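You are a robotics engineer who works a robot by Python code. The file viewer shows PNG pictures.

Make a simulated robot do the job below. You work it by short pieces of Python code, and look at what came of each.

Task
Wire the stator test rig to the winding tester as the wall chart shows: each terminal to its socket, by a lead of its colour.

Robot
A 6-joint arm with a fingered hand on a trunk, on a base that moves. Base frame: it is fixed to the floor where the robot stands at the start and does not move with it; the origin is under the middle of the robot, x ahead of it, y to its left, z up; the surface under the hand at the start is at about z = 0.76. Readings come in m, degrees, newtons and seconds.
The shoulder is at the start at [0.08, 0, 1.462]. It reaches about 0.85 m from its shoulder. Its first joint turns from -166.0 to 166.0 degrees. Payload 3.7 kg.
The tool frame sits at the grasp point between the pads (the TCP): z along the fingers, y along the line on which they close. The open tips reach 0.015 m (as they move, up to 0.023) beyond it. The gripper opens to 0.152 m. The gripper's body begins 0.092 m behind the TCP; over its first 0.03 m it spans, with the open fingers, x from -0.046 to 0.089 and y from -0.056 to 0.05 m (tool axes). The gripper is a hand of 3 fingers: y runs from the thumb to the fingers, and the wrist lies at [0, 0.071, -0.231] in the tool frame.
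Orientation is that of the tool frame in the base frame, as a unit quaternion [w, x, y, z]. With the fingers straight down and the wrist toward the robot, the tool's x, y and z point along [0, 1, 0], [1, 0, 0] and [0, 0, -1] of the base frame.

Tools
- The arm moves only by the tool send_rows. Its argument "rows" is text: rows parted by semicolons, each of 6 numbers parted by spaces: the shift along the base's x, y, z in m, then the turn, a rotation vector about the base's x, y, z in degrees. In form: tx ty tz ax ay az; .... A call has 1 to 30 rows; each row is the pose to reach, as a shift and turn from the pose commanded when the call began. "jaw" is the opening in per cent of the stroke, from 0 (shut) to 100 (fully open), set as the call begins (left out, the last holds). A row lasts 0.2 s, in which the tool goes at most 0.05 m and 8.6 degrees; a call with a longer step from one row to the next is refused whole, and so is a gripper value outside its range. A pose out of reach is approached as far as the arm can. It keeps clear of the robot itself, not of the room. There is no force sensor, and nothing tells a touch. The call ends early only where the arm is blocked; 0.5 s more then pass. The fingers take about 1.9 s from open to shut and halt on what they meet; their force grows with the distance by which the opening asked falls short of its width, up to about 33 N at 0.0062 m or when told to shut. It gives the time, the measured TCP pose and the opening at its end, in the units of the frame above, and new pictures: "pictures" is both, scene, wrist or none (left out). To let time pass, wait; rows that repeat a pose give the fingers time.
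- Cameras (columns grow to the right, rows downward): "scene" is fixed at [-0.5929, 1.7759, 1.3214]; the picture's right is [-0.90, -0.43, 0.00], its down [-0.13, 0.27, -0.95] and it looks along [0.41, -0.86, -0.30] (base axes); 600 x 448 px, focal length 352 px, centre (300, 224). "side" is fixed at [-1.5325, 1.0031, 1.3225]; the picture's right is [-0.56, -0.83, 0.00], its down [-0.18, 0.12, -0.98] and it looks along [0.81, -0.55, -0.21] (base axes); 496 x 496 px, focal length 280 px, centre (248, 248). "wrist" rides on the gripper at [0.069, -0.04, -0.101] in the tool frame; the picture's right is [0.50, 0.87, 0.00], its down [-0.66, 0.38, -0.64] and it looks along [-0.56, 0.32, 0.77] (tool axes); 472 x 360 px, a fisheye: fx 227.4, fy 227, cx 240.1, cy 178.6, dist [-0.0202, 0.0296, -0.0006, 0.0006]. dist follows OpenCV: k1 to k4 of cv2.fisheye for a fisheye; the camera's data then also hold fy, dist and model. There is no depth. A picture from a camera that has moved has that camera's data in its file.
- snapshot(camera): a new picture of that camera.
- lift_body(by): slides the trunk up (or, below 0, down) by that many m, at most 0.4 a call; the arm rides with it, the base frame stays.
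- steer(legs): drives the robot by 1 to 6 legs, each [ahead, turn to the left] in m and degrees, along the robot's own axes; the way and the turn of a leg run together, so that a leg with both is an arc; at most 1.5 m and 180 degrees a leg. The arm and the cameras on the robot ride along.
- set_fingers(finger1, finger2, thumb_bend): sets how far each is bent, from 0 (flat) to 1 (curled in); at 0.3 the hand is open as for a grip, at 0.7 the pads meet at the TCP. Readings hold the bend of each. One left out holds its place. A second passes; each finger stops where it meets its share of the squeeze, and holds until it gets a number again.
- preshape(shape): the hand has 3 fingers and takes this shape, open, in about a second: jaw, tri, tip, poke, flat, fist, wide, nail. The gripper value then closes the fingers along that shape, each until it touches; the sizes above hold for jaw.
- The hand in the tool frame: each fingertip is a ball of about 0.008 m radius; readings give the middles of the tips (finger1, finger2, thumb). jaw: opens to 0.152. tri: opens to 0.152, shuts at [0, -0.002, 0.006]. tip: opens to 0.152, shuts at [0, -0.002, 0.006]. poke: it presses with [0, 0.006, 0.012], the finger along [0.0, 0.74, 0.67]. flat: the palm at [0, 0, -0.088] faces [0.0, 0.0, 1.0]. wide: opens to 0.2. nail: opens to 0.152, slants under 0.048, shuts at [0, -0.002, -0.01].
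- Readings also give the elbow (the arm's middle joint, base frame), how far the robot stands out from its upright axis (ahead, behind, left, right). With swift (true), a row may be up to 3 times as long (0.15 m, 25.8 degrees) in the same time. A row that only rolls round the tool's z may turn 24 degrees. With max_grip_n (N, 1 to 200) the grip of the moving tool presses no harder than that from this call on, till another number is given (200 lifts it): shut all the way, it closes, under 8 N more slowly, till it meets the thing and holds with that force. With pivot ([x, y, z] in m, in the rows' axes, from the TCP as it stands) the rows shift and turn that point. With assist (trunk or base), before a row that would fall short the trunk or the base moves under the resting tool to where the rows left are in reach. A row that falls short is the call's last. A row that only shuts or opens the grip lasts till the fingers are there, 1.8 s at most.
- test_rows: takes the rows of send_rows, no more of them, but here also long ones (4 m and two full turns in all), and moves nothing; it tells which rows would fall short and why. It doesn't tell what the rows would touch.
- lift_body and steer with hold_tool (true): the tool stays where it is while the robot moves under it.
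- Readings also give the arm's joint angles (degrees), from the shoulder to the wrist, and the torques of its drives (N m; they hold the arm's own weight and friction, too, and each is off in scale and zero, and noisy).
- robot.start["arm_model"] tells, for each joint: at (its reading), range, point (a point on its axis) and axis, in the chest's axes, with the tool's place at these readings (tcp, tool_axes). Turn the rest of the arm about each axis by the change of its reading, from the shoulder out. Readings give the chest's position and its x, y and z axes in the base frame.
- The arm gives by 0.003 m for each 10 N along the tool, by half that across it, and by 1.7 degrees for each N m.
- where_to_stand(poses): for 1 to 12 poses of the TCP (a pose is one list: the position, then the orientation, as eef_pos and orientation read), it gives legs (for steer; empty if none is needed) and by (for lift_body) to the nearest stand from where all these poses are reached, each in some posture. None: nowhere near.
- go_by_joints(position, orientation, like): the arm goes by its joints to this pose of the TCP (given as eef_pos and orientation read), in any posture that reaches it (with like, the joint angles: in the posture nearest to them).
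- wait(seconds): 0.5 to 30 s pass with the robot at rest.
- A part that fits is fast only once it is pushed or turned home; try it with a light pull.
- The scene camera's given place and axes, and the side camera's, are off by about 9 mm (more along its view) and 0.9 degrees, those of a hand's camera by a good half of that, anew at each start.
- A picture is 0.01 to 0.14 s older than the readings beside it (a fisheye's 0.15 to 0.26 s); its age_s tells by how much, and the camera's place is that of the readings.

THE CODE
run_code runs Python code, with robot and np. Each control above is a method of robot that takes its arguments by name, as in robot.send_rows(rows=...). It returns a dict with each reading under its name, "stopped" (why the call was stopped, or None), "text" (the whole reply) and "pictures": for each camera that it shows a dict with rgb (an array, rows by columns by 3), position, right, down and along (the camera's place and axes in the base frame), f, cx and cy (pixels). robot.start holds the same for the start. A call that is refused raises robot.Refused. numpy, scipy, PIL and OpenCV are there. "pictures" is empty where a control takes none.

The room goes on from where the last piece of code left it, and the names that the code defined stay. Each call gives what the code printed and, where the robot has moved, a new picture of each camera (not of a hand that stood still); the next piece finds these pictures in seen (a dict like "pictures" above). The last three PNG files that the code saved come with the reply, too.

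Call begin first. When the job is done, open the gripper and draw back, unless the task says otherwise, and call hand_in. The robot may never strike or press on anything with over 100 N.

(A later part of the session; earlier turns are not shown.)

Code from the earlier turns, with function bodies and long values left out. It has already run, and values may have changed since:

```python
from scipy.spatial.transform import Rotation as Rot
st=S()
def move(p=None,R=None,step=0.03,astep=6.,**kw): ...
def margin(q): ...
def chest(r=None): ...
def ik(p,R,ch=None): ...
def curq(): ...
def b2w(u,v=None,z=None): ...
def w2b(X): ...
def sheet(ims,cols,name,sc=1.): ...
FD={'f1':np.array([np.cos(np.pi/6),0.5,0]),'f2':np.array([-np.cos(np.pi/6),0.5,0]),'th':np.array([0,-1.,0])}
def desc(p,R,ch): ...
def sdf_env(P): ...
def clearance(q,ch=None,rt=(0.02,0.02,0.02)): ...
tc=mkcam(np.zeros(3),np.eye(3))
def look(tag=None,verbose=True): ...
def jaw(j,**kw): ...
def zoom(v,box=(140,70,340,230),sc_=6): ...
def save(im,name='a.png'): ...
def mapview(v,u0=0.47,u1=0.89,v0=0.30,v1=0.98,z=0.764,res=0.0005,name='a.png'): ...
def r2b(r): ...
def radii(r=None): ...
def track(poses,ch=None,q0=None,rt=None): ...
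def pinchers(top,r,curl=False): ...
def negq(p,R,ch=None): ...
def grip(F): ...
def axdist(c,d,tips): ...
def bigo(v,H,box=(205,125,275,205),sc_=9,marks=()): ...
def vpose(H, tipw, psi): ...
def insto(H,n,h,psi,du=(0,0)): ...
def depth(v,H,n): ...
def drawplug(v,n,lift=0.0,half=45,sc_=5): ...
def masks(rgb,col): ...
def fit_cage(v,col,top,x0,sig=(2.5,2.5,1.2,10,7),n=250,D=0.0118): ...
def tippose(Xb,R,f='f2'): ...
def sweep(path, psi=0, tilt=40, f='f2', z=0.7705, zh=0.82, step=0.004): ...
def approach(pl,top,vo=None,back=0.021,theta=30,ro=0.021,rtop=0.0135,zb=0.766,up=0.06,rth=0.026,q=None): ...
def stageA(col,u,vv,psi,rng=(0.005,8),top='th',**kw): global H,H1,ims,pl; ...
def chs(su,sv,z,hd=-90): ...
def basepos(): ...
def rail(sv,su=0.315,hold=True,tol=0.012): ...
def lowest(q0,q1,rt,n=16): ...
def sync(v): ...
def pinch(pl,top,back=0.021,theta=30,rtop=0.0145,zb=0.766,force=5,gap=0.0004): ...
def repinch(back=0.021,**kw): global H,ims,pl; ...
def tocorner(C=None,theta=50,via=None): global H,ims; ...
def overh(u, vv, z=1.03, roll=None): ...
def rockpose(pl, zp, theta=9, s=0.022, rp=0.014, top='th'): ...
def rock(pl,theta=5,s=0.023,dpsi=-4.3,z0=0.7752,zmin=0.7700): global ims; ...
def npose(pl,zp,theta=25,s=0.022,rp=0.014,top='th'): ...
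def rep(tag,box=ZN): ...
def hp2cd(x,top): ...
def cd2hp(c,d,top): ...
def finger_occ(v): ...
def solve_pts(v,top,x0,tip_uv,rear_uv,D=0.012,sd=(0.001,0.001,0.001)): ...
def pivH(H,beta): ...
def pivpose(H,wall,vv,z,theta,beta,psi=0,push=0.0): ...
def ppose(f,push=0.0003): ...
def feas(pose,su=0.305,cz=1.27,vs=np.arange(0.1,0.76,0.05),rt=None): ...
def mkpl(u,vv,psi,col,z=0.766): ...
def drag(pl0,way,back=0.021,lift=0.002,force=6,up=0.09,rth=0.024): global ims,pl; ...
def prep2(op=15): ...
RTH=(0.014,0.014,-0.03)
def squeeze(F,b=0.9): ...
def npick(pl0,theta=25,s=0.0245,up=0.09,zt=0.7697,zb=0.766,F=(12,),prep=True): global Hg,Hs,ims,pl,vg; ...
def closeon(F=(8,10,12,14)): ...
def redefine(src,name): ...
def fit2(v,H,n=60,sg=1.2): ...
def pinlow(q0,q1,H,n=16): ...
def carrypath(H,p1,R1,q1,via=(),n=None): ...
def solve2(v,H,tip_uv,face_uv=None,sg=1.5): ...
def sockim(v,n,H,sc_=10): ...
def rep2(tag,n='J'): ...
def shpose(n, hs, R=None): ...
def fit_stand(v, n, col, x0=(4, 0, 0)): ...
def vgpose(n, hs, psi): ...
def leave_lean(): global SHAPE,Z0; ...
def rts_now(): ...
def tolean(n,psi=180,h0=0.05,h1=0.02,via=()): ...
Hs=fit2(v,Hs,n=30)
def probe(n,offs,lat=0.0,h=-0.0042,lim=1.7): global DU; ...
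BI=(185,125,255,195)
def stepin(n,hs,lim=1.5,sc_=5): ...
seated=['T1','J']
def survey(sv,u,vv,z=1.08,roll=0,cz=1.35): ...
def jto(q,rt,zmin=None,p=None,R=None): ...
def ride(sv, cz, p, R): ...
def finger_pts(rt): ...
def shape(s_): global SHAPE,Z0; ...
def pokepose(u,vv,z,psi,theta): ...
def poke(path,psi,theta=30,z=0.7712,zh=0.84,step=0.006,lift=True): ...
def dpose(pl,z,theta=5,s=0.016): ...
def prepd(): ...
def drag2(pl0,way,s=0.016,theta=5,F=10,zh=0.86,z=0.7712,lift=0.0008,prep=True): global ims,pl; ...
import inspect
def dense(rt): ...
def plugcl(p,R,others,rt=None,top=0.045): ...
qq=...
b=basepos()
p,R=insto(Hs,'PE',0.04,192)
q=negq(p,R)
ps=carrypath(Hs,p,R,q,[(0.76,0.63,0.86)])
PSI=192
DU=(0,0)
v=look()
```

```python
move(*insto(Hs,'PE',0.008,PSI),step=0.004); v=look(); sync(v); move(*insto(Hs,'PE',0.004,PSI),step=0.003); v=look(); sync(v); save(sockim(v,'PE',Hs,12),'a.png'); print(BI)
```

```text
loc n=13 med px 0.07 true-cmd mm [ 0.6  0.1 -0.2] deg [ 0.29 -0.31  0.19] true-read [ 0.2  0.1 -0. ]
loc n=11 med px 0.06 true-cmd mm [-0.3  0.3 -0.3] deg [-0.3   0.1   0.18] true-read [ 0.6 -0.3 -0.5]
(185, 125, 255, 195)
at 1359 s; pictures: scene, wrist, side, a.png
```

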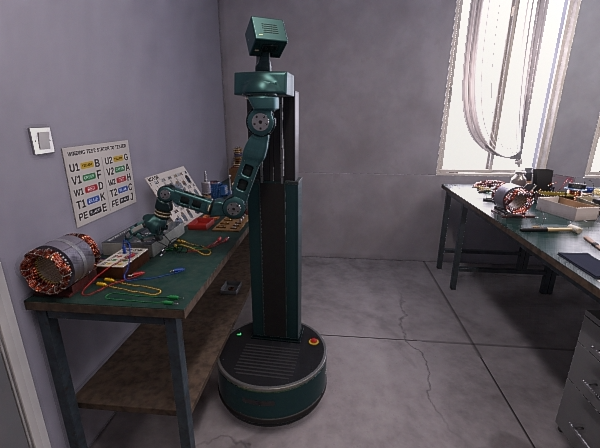

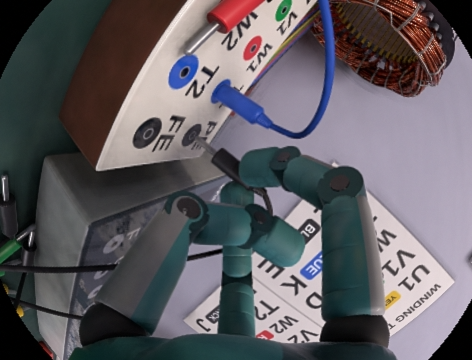

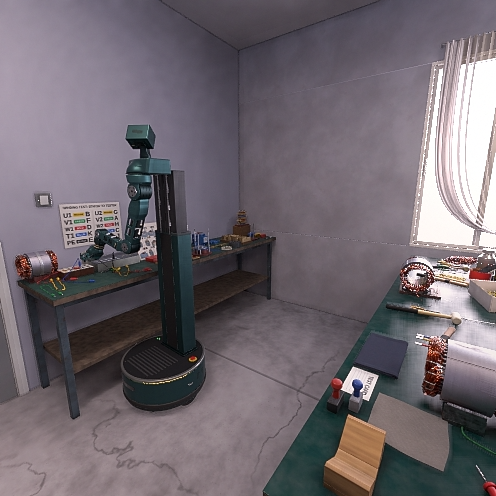

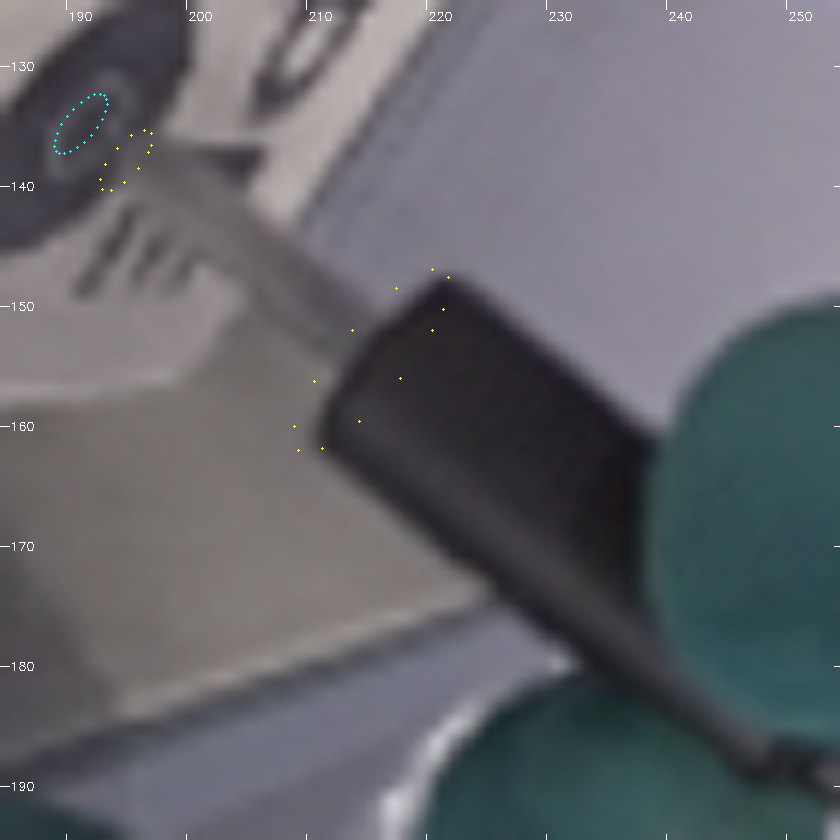

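```python
v=probe('PE',(0,1.1,-1.1,2.2,-2.2)); print(DU); save(sockim(v,'PE',Hs,12),'a.png')
```

```text
off 0 [-0.3 -0.2 -0. ] 9 9.47
[0. 0.]
at 1362 s; pictures: scene, wrist, side, a.png
```

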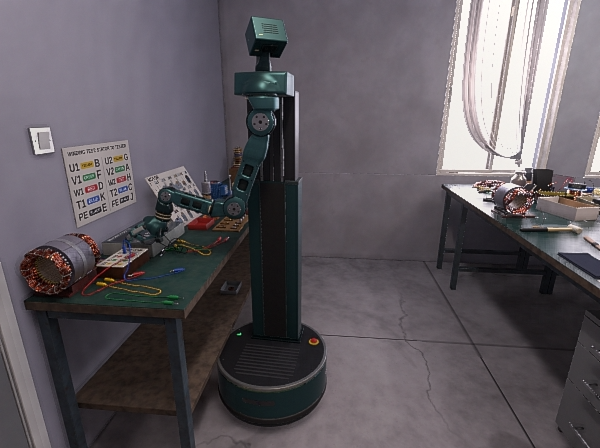

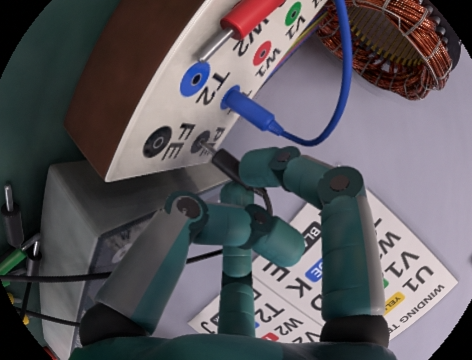

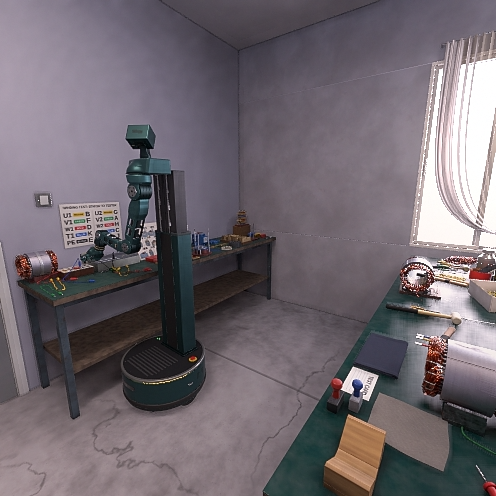

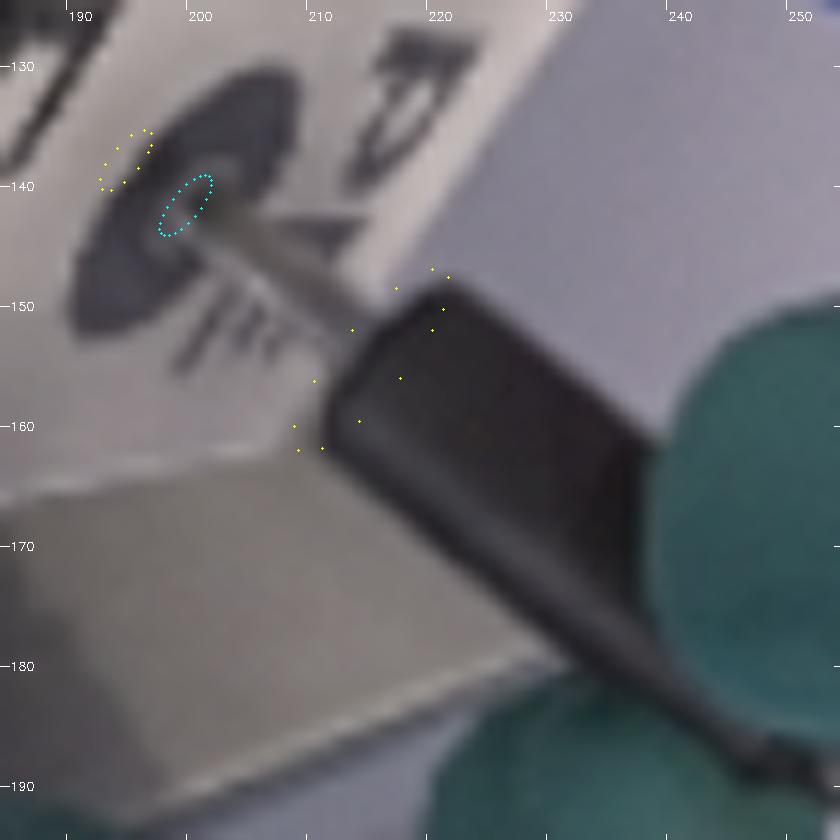

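```python
ims=[]; ok=stepin('PE',(-0.009,-0.013,-0.016),2.5)
if ok: stepin('PE',(-0.018,-0.020,-0.022,-0.024),8)
sheet(ims,4,'a.png')
```

```text
-0.009 [-0.1 -0.5  1.8] 9 [7.03, -0.65, 3.25] [(11.5, -0.5), (12.0, 0.6), (-29.0, -40.9)]
-0.013 [ 0.2 -0.5  1.3] 10 [7.99, -0.7, 4.58] [(11.5, -0.5), (12.0, 0.6), (-28.9, -40.6)]
-0.016 [ 0.5 -0.4  3.6] 10 [6.78, -1.01, 2.15] [(11.5, -0.5), (12.0, 0.6), (-29.9, -40.3)]
at 1366 s; pictures: scene, wrist, side, a.png
```

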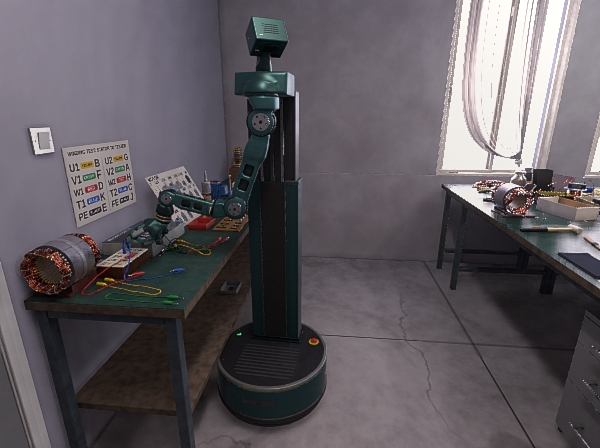

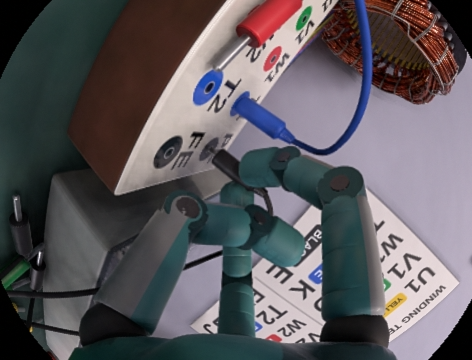

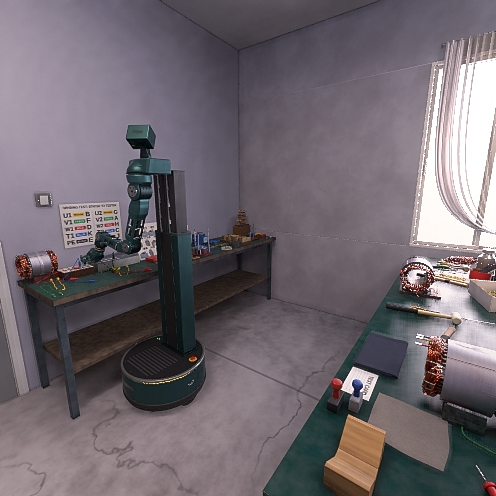

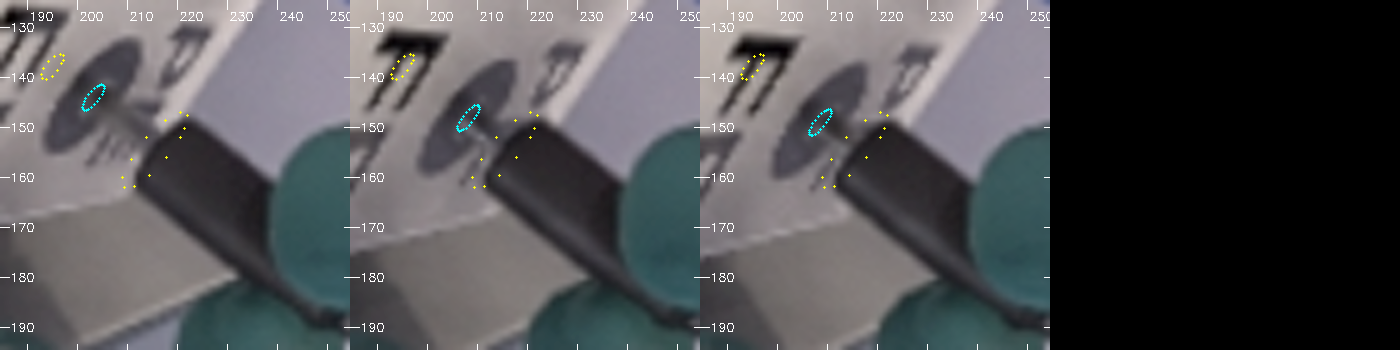

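```python
def wig(n,h,dus):
    for du in dus:
        move(*insto(Hs,n,h,PSI,np.array(du)/1000),step=0.002); v=look(verbose=False); e=w2b(v['p']-v['cp'])*1000
        print(du,h,e.round(1),np.degrees(w2b(Rot.from_matrix(v['R']@v['cR'].T).as_rotvec())).round(2),v['nf'],st.r['joint torques'][1:4]); ims.append(sockim(v,n,Hs,5))
ims=[]; wig('PE',-0.016,[(1,0),(0,1),(-1,0),(0,-1)]); sheet(ims,4,'a.png')
print(w2b(st.R@(Hs['tip']-tc['position'])).round(3))
```

```text
(1, 0) -0.016 [-0.3 -0.3  3.5] [ 0.37 -0.28  0.2 ] 10 [7.59, -0.75, 3.11]
(0, 1) -0.016 [ 0.  -0.8  3.4] [ 0.32 -0.33  0.11] 10 [6.68, -0.7, 3.18]
(-1, 0) -0.016 [ 0.7 -0.6  3.2] [ 0.37 -0.34  0.24] 10 [7.03, -0.81, 3.29]
(0, -1) -0.016 [-0.  0.  3.] [ 0.38 -0.32  0.26] 10 [7.1, -0.05, 3.59]
[ 0.129 -0.04  -0.059]
at 1370 s; pictures: scene, wrist, side, a.png
```

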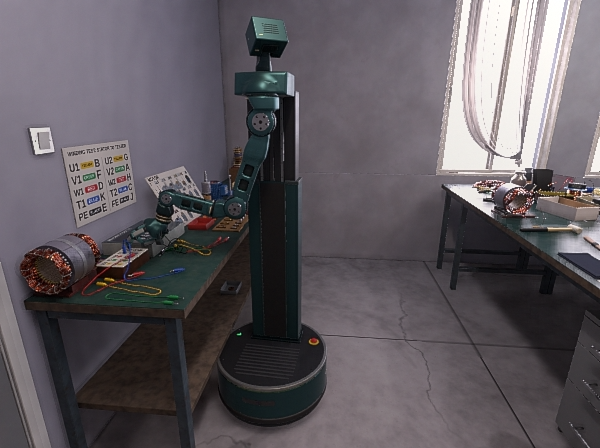

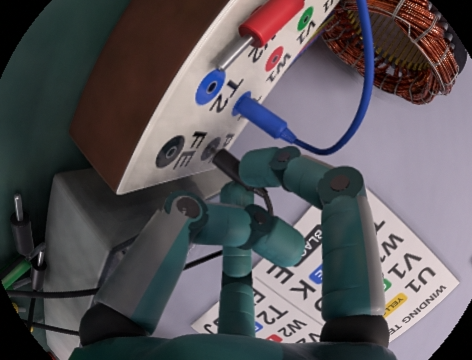

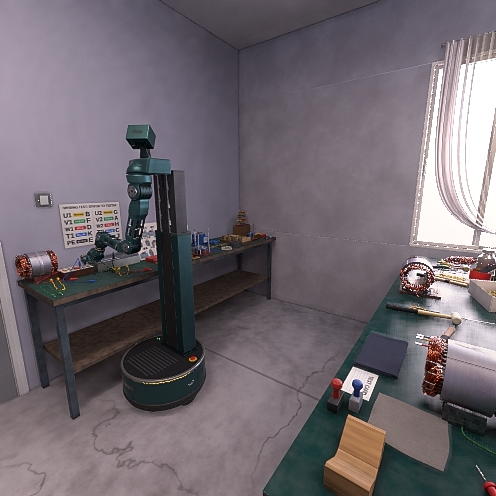

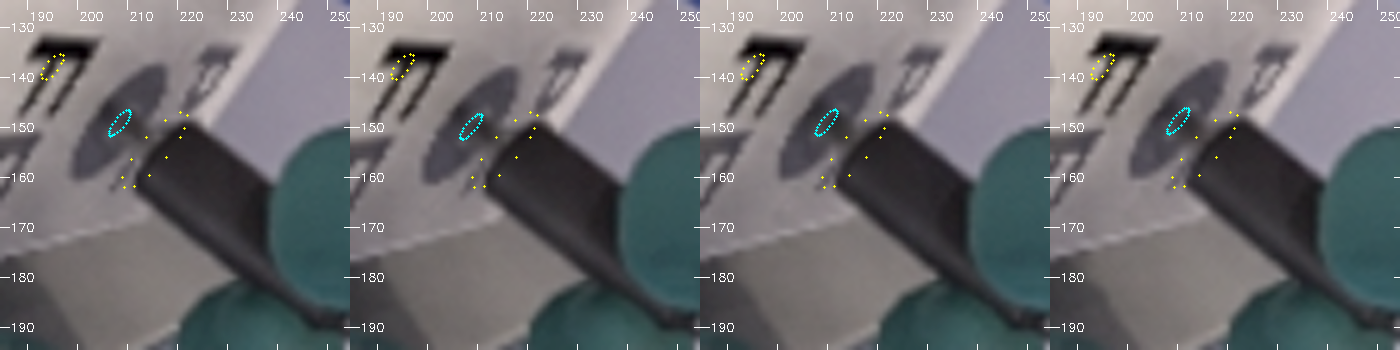

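```python
DU=np.array([0,-0.0004]); ims=[]; stepin('PE',(-0.018,-0.020,-0.022,-0.024),8); sheet(ims,4,'a.png')
```

```text
-0.018 [ 0.2 -0.2  4.6] 10 [6.25, -0.99, 2.38] [(11.5, -0.5), (12.0, 0.6), (-30.9, -39.4)]
-0.02 [ 0.4 -0.1  5.5] 10 [5.48, -0.13, 1.44] [(10.3, -1.1), (12.0, 0.6), (-30.1, -39.3)]
-0.022 [ 0.5 -0.   6.8] 10 [4.69, -0.2, 1.14] [(10.3, -1.1), (12.0, 0.6), (-29.8, -39.5)]
-0.024 [ 0.7 -0.   8. ] 10 [3.24, -0.35, 0.2] [(10.3, -1.1), (12.6, -0.4), (-28.4, -39.8)]
at 1374 s; pictures: scene, wrist, side, a.png
```

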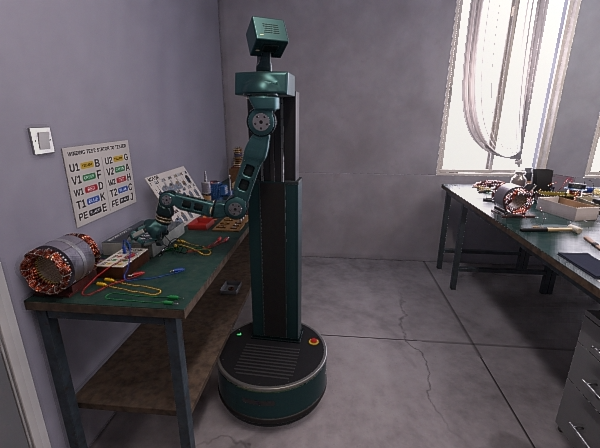

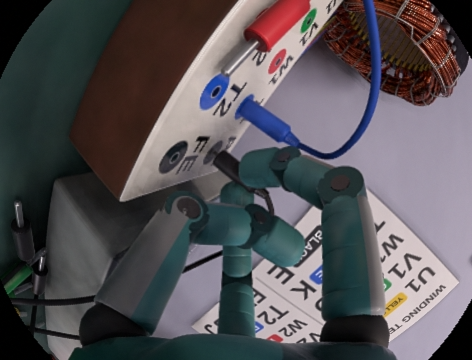

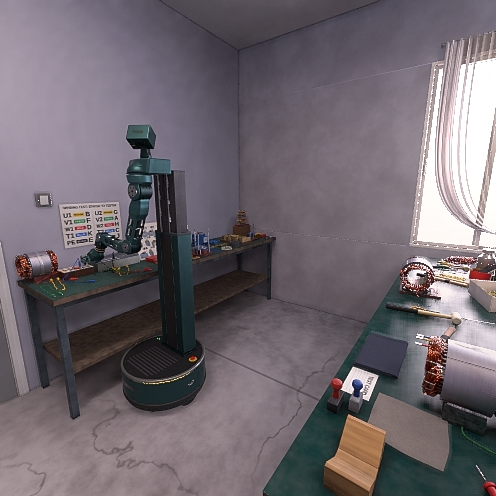

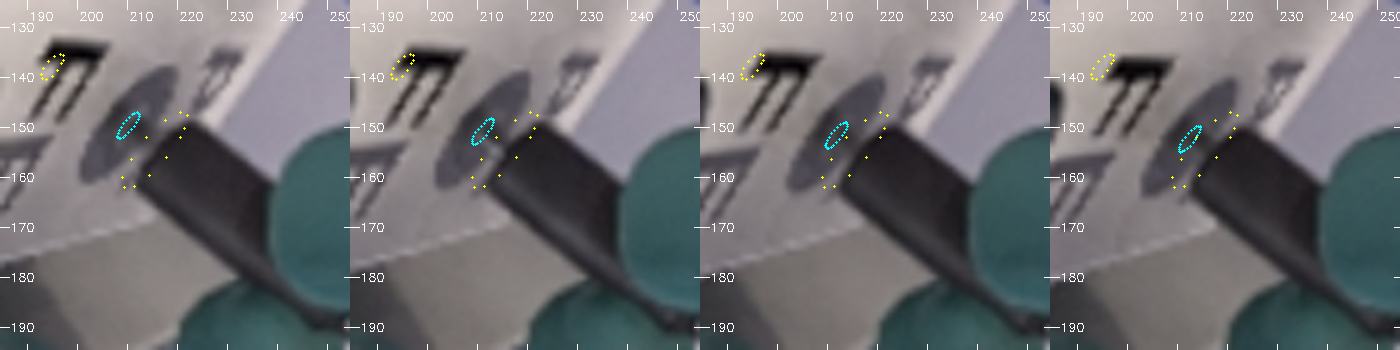

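```python
ims=[]; stepin('PE',(-0.026,-0.0275),9.8,10); sheet(ims,2,'a.png')
```

```text
-0.026 [-0.1 -0.1  5.5] 8 [4.91, -0.59, 2.08] [(10.9, -0.8), (12.6, -0.4), (-30.2, -40.1)]
-0.0275 [0.1 0.  6.9] 8 [4.33, -0.05, 1.53] [(10.9, -0.8), (12.6, -0.4), (-28.6, -39.7)]
at 1376 s; pictures: scene, wrist, side, a.png
```

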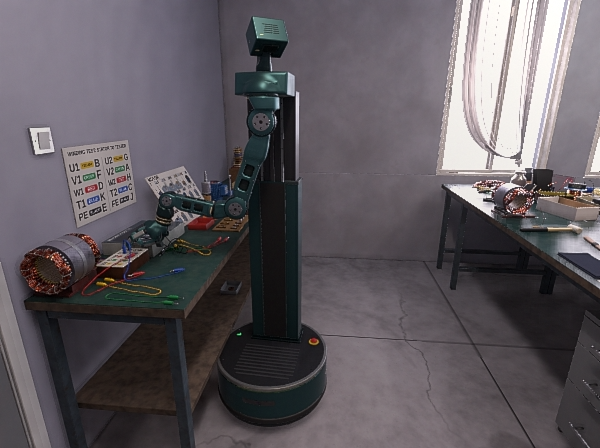

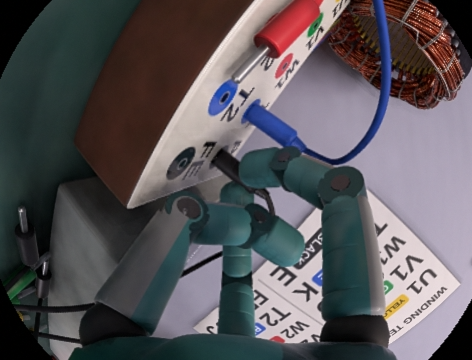

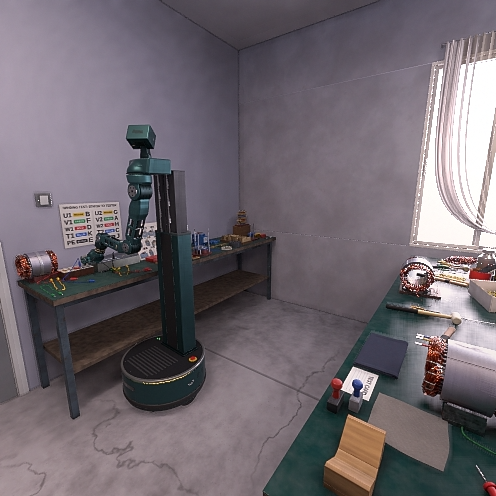

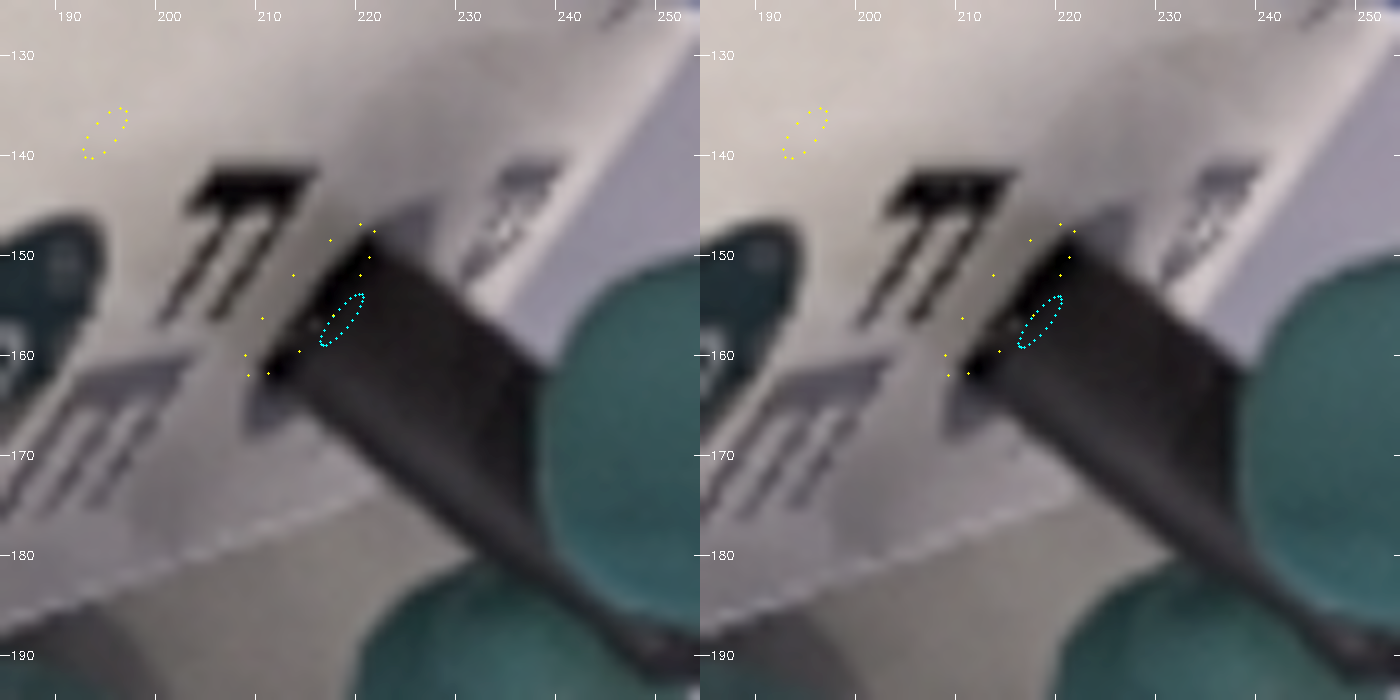

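```python
ims=[]; stepin('PE',(-0.020,-0.016,-0.0195),99,6); sheet(ims,3,'a.png')
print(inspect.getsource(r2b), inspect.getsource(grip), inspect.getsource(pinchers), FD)
```

```text
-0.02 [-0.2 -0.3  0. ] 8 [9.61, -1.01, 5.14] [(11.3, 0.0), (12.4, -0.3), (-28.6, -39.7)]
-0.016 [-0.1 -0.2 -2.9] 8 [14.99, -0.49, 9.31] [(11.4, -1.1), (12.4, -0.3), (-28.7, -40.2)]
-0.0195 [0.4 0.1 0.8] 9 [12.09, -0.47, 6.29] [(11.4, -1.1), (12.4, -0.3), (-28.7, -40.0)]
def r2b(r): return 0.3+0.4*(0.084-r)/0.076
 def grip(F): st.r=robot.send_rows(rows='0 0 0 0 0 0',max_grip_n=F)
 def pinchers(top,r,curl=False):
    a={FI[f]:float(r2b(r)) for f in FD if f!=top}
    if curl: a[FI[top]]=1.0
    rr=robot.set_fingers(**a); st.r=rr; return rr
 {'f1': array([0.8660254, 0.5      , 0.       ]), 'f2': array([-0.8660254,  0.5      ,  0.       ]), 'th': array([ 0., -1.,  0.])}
at 1380 s; pictures: scene, wrist, side, a.png
```

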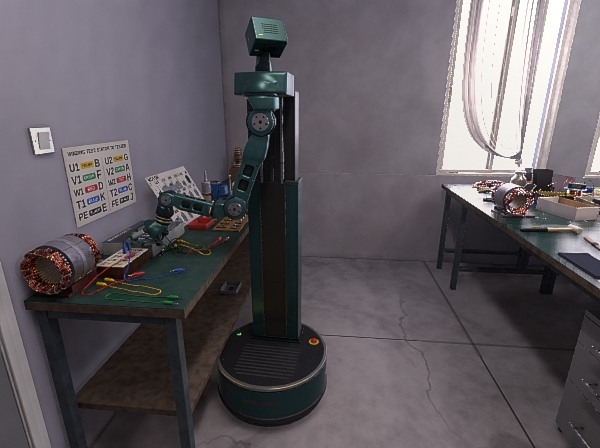

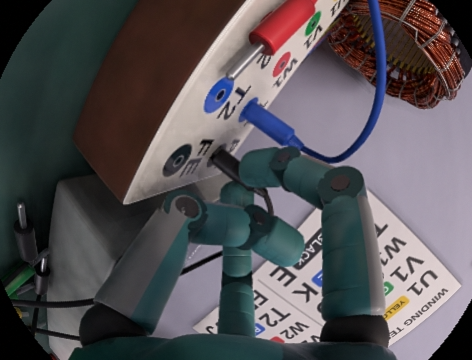

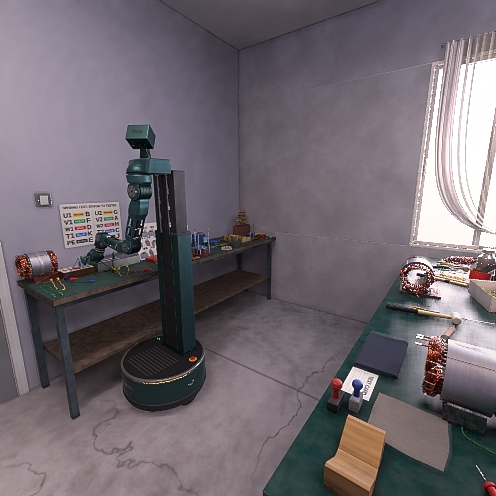

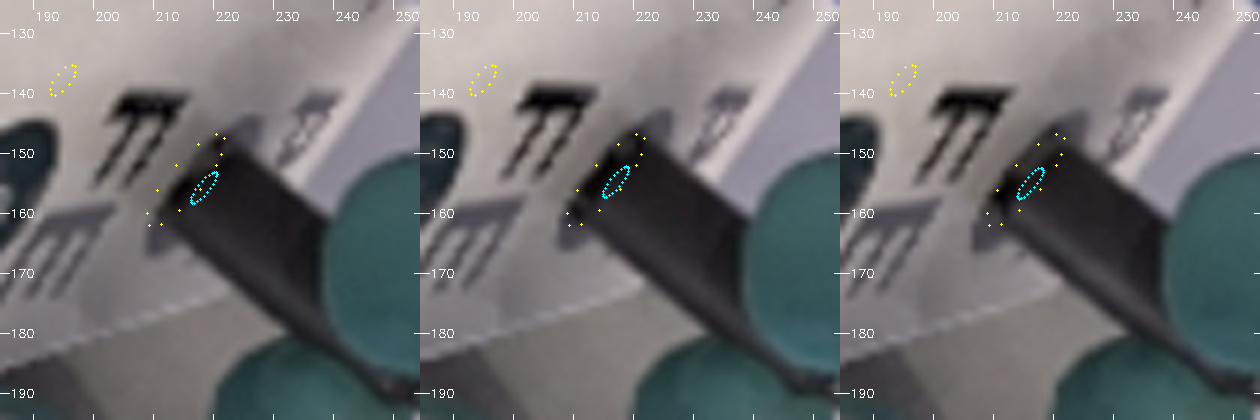

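```python
ims=[]; stepin('PE',(-0.0245,-0.0205),99,6)
grip(200); pinchers('th',0.019); v=look(); print(radii()); ims.append(sockim(v,'PE',Hs,6)); sheet(ims,3,'a.png'); seated.append('PE'); save(zoom(v,(150,110,360,300),4),'b.png')
```

```text
-0.0245 [0.7 0.2 4.8] 8 [7.57, -0.35, 2.93] [(11.4, -1.1), (12.4, -0.3), (-28.7, -40.0)]
-0.0205 [0.1 0.2 1.1] 8 [8.73, -0.4, 4.92] [(11.4, -1.1), (12.4, -0.3), (-29.8, -39.5)]
loc n=8 med px 0.04 true-cmd mm [-0.3 -0.3  0. ] deg [0.29 0.12 0.07] true-read [-0.1 -0.9 -0.7]
[(19.9, 5.6), (19.5, 6.5), (-28.8, -40.5)]
at 1384 s; pictures: scene, wrist, side, a.png, b.png
```

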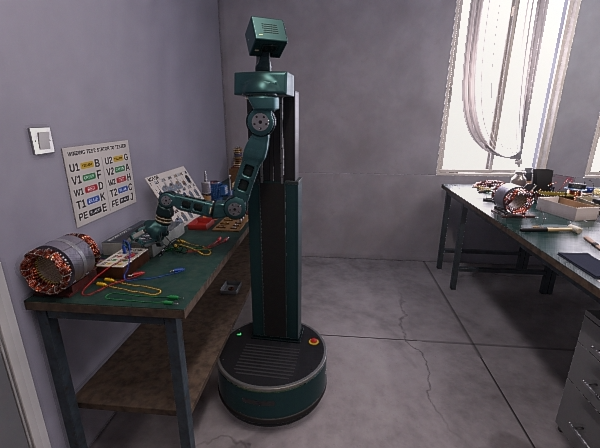

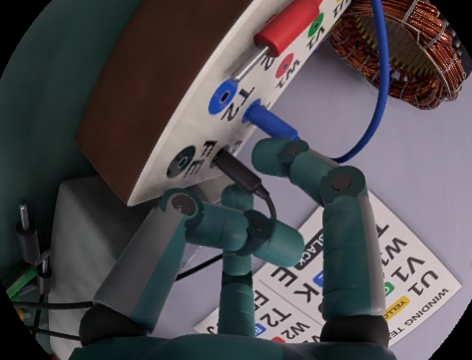

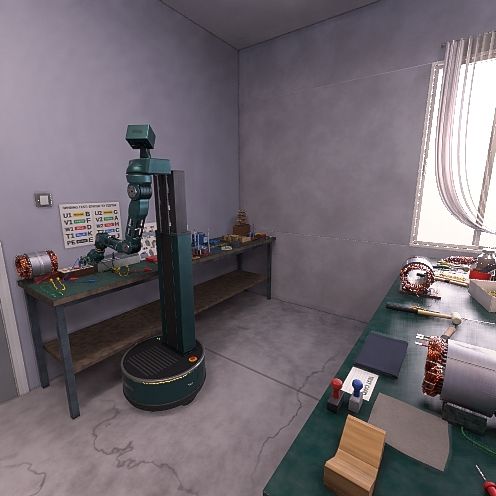

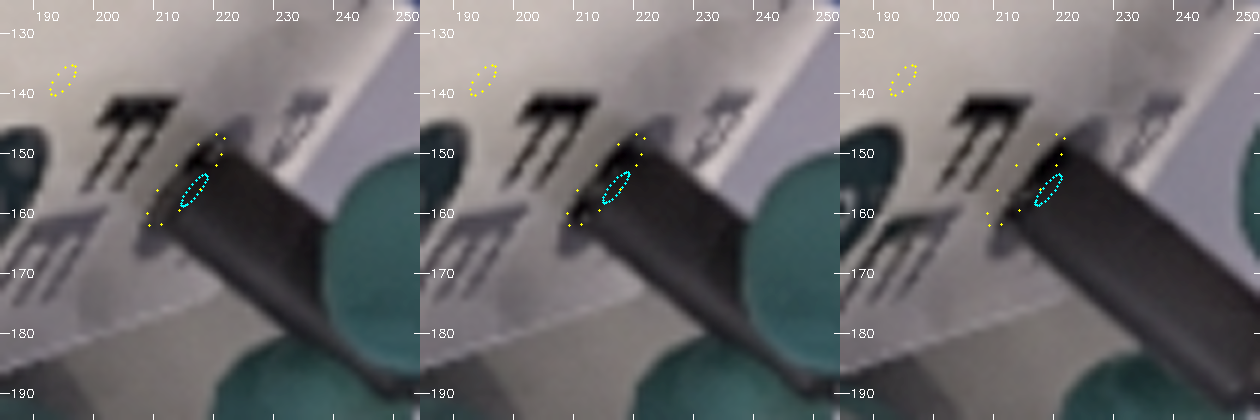

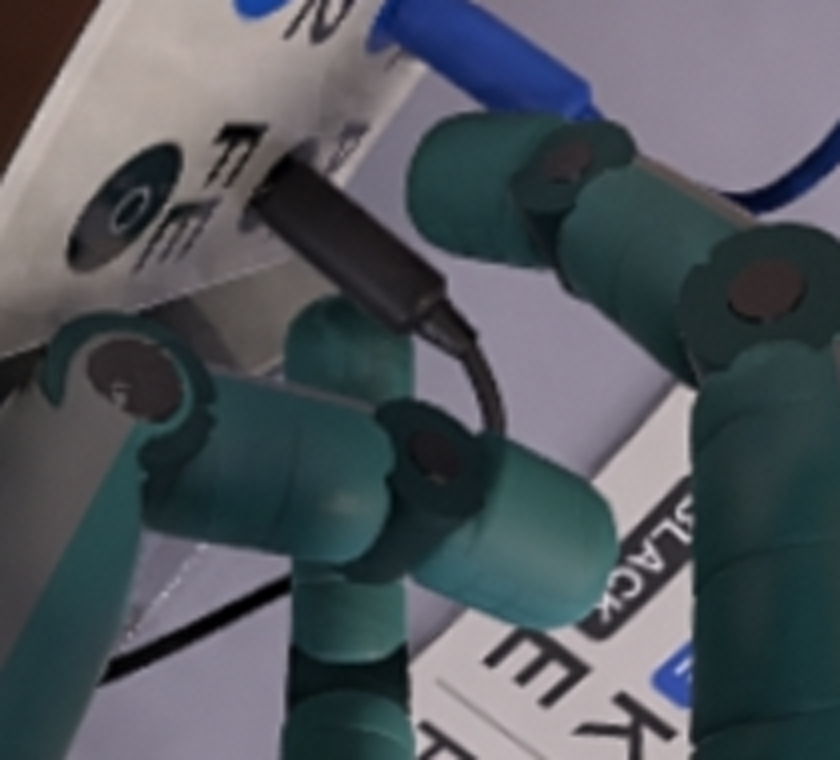

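```python
def retreat(steps=(0.025,0.03),k=0.6):
    global ims
    ims=[]; d=-st.R[:,2]*[1,1,k]
    for s_ in steps:
        move(st.p+d*s_,step=0.006); v=look(verbose=False); ims.append(zoom(v,(110,70,370,330),2.5))
    sheet(ims,len(ims),'a.png')
retreat()
```

```text
at 1388 s; pictures: scene, wrist, side, a.png
```

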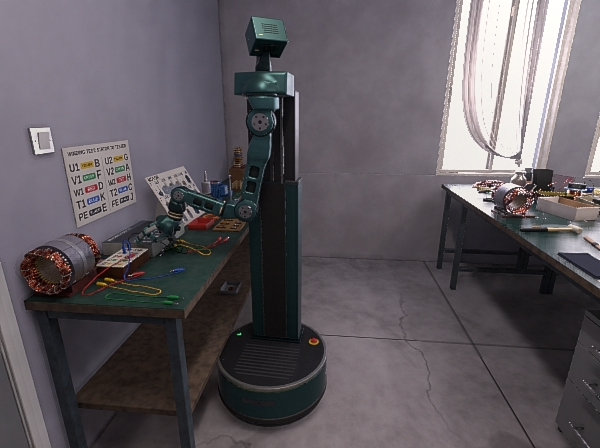

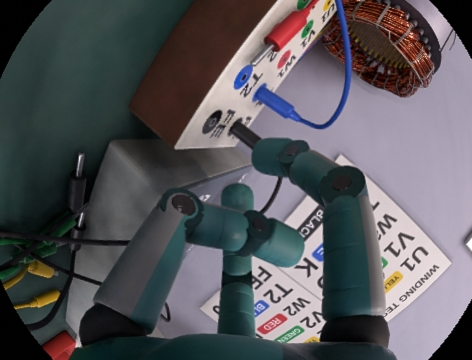

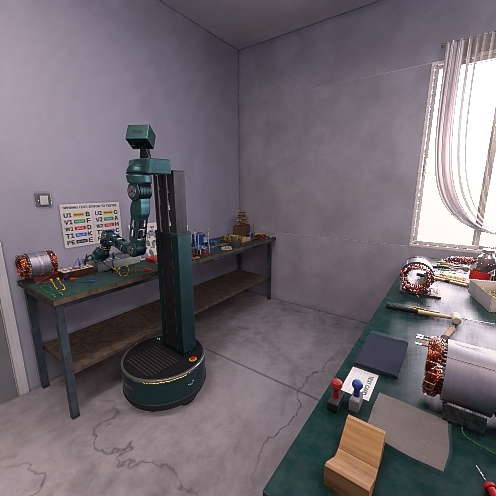

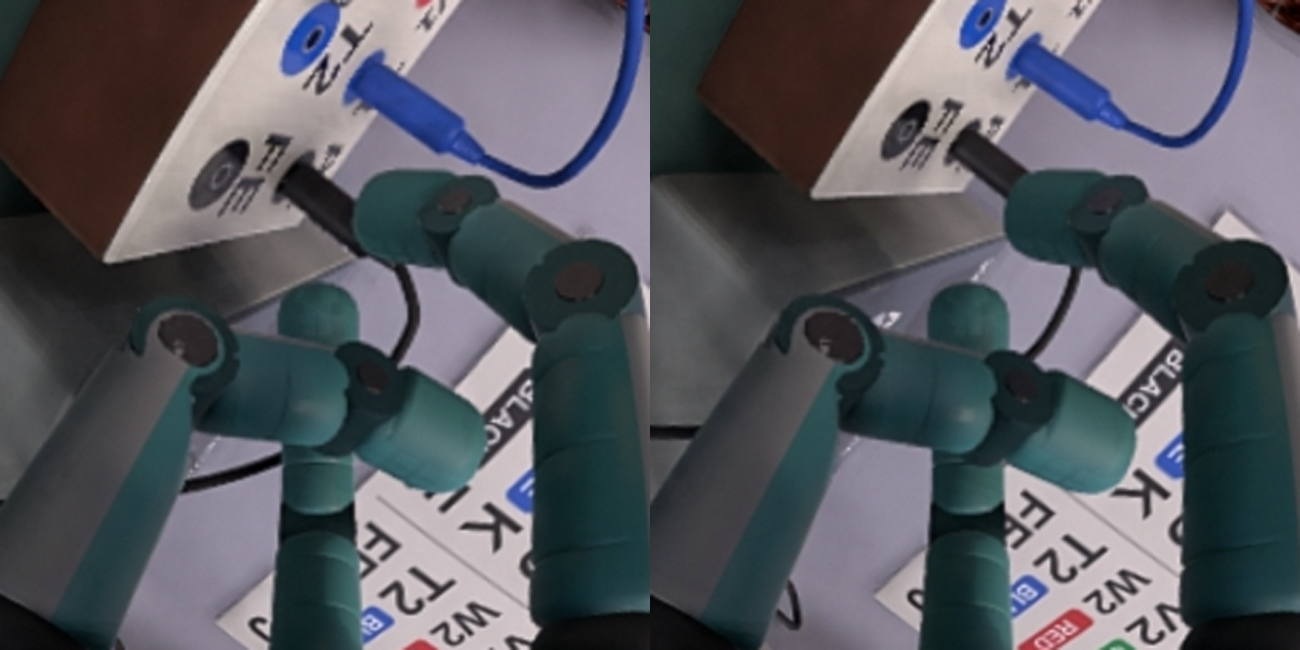

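```python
move(st.p+b2w(-0.03,0.025,0.008),step=0.008); v=look(verbose=False); i1=zoom(v,(60,40,400,340),2)
move(st.p+b2w(0,0,0.04),step=0.012); v=look(verbose=False); sheet([i1,zoom(v,(60,40,400,340),2)],2,'a.png')
```

```text
at 1391 s; pictures: scene, wrist, side, a.png
```

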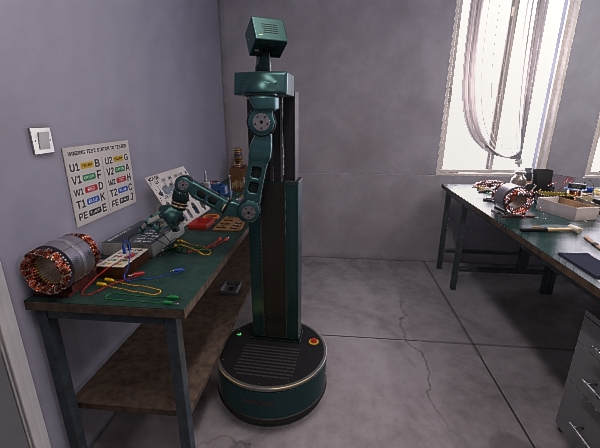

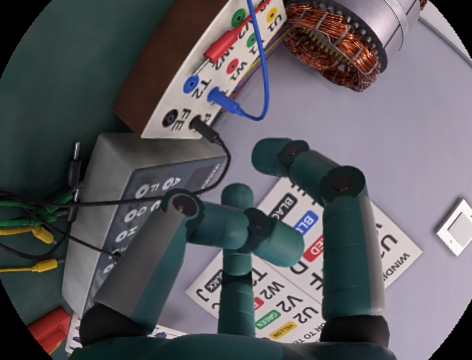

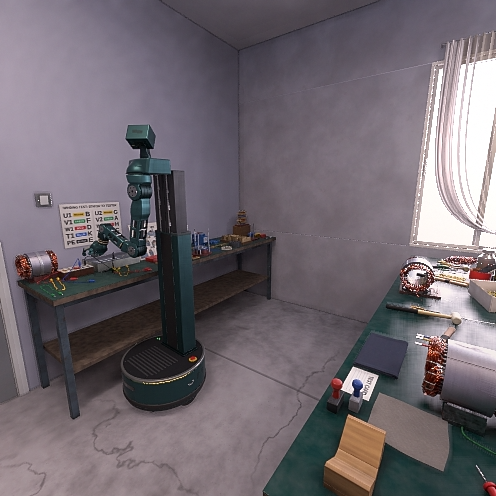

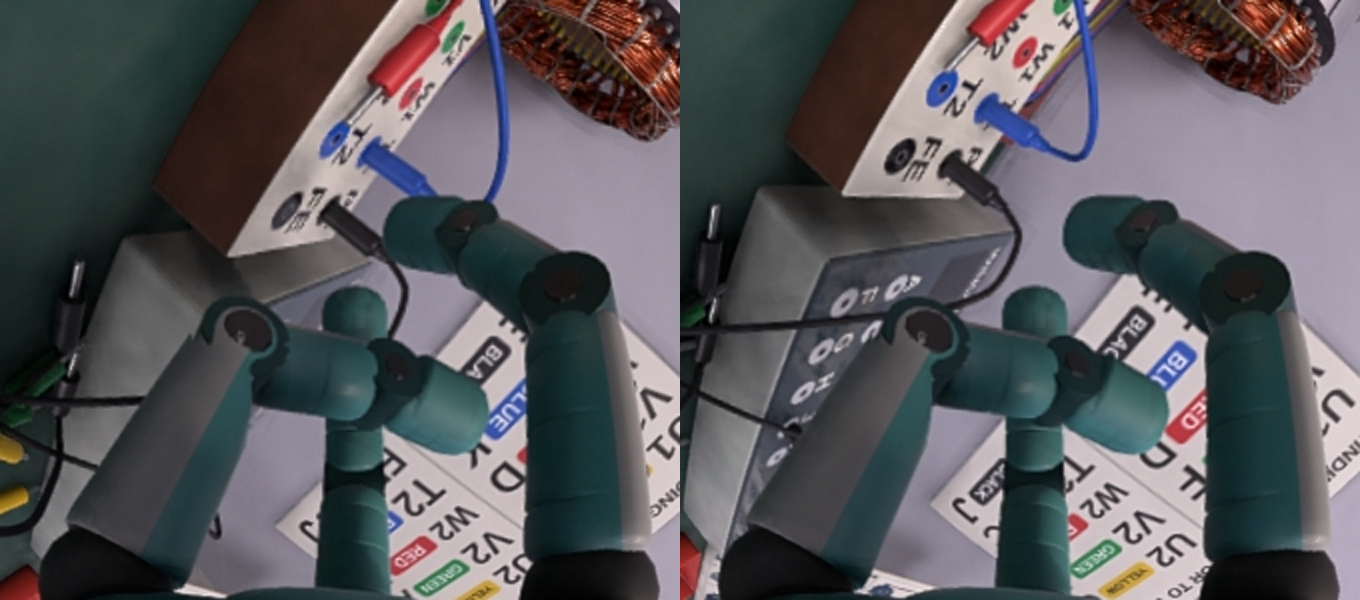

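```python
move(st.p+b2w(-0.02,0,0.05),step=0.015); shape('jaw'); jaw(100); vo=overh(0.68,0.53,1.04); mapview(vo,u0=0.49,u1=0.87,v0=0.30,v1=0.80,res=0.0004); print(curq().round())
```

```text
loc n=22 med px 0.02 true-cmd mm [-0.5 -0.3  0.3] deg [ 0.24 -0.27 -0.06] true-read [ 0.3  0.2 -0.1]
[ 117.   -1.    0.  121.   74. -107.   79.]
at 1399 s; pictures: scene, wrist, side, a.png
```

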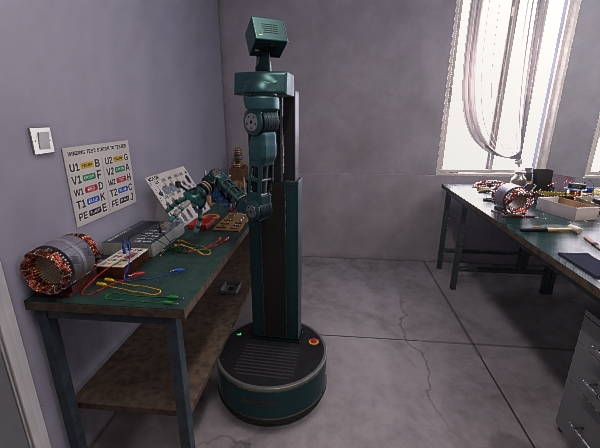

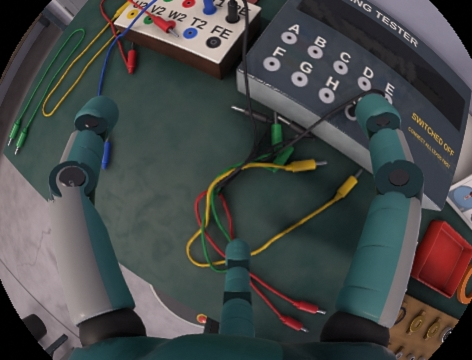

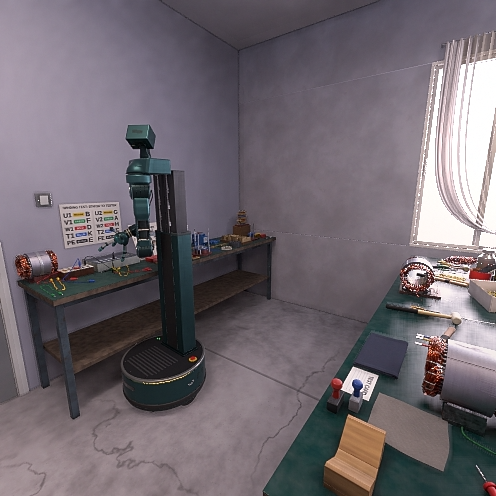

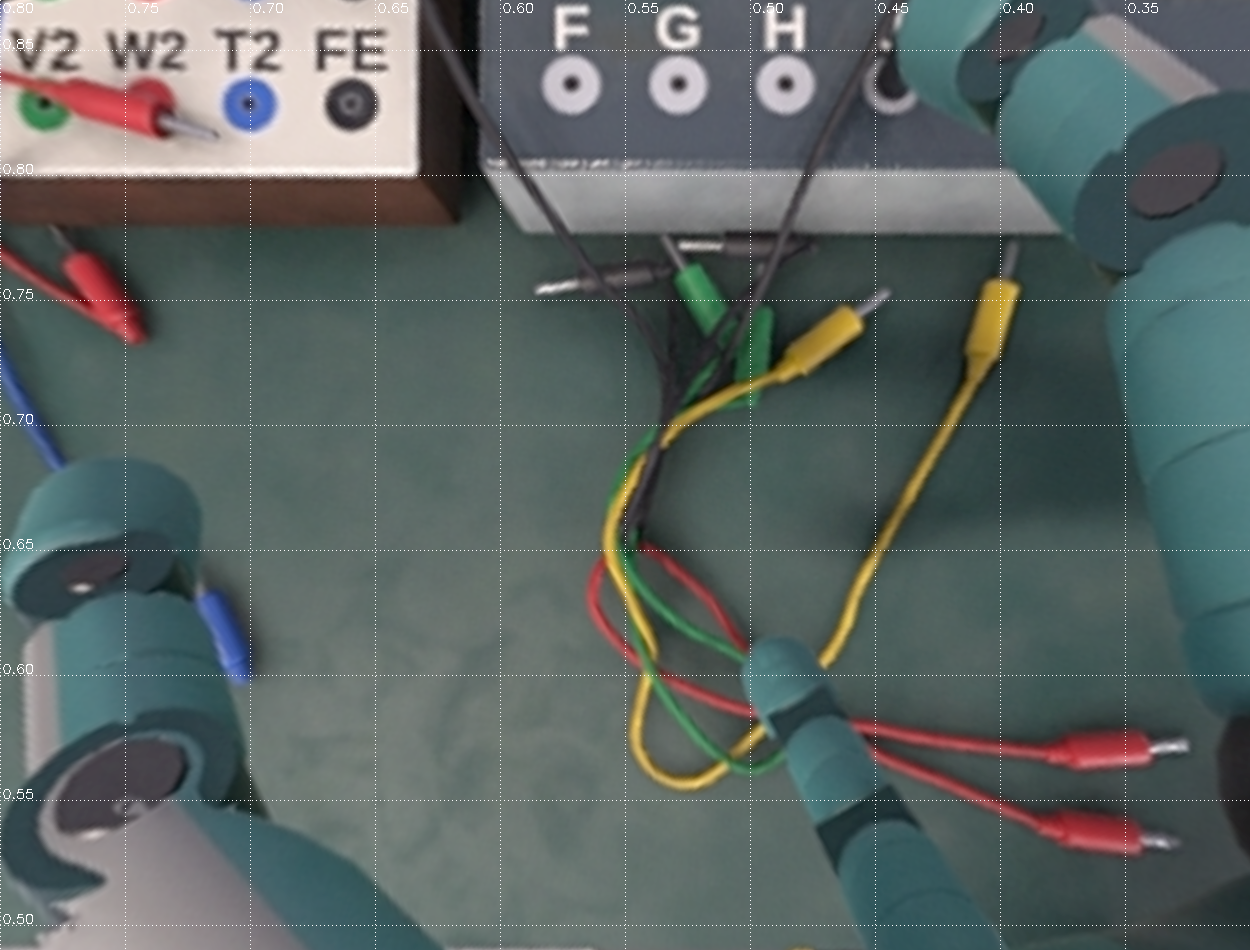

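```python
vo=overh(0.655,0.525,0.935); mapview(vo,u0=0.54,u1=0.79,v0=0.42,v1=0.62,res=0.00022); print(curq().round(), lowest(curq(),curq(),rts_now(),1))
```

```text
Traceback (most recent call last):
  File "code181", line 1, in <module>
    vo=overh(0.655,0.525,0.935); mapview(vo,u0=0.54,u1=0.79,v0=0.42,v1=0.62,res=0.00022); print(curq().round(), lowest(curq(),curq(),rts_now(),1))
  File "code99", line 10, in overh
    jgoto(p,R,q,(0.084,)*3,lim=0.02); v=look(); sync(v); return v
    ~~~~~^^^^^^^^^^^^^^^^^^^^^^^^^^^
  File "code39", line 14, in jgoto
    if min(x[0] for x in pi.values())<lim: raise RuntimeError('clearance %s'%pi)
                                           ^^^^^^^^^^^^^^^^^^^^^^^^^^^^^^^^^^^^^
RuntimeError: clearance {'arm': (0.144, 'table'), 'fing': (-0.024, 'table'), 'body': (0.089, 'table')}
at 1399 s; pictures: none, as the robot has not moved
```

```python
vo=overh(0.64,0.525,0.99); mapview(vo,u0=0.54,u1=0.79,v0=0.42,v1=0.62,res=0.00022); print(curq().round(), lowest(curq(),curq(),rts_now(),1))
```

```text
loc n=11 med px 0.03 true-cmd mm [ 0.3 -0.2  0.3] deg [-0.34  0.21 -0.5 ] true-read [-0.2 -0.2 -0.5]
[ 122.   -9.    0.  118.   72. -108.   67.] [0.792 0.792]
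at 1401 s; pictures: scene, wrist, side, a.png
```

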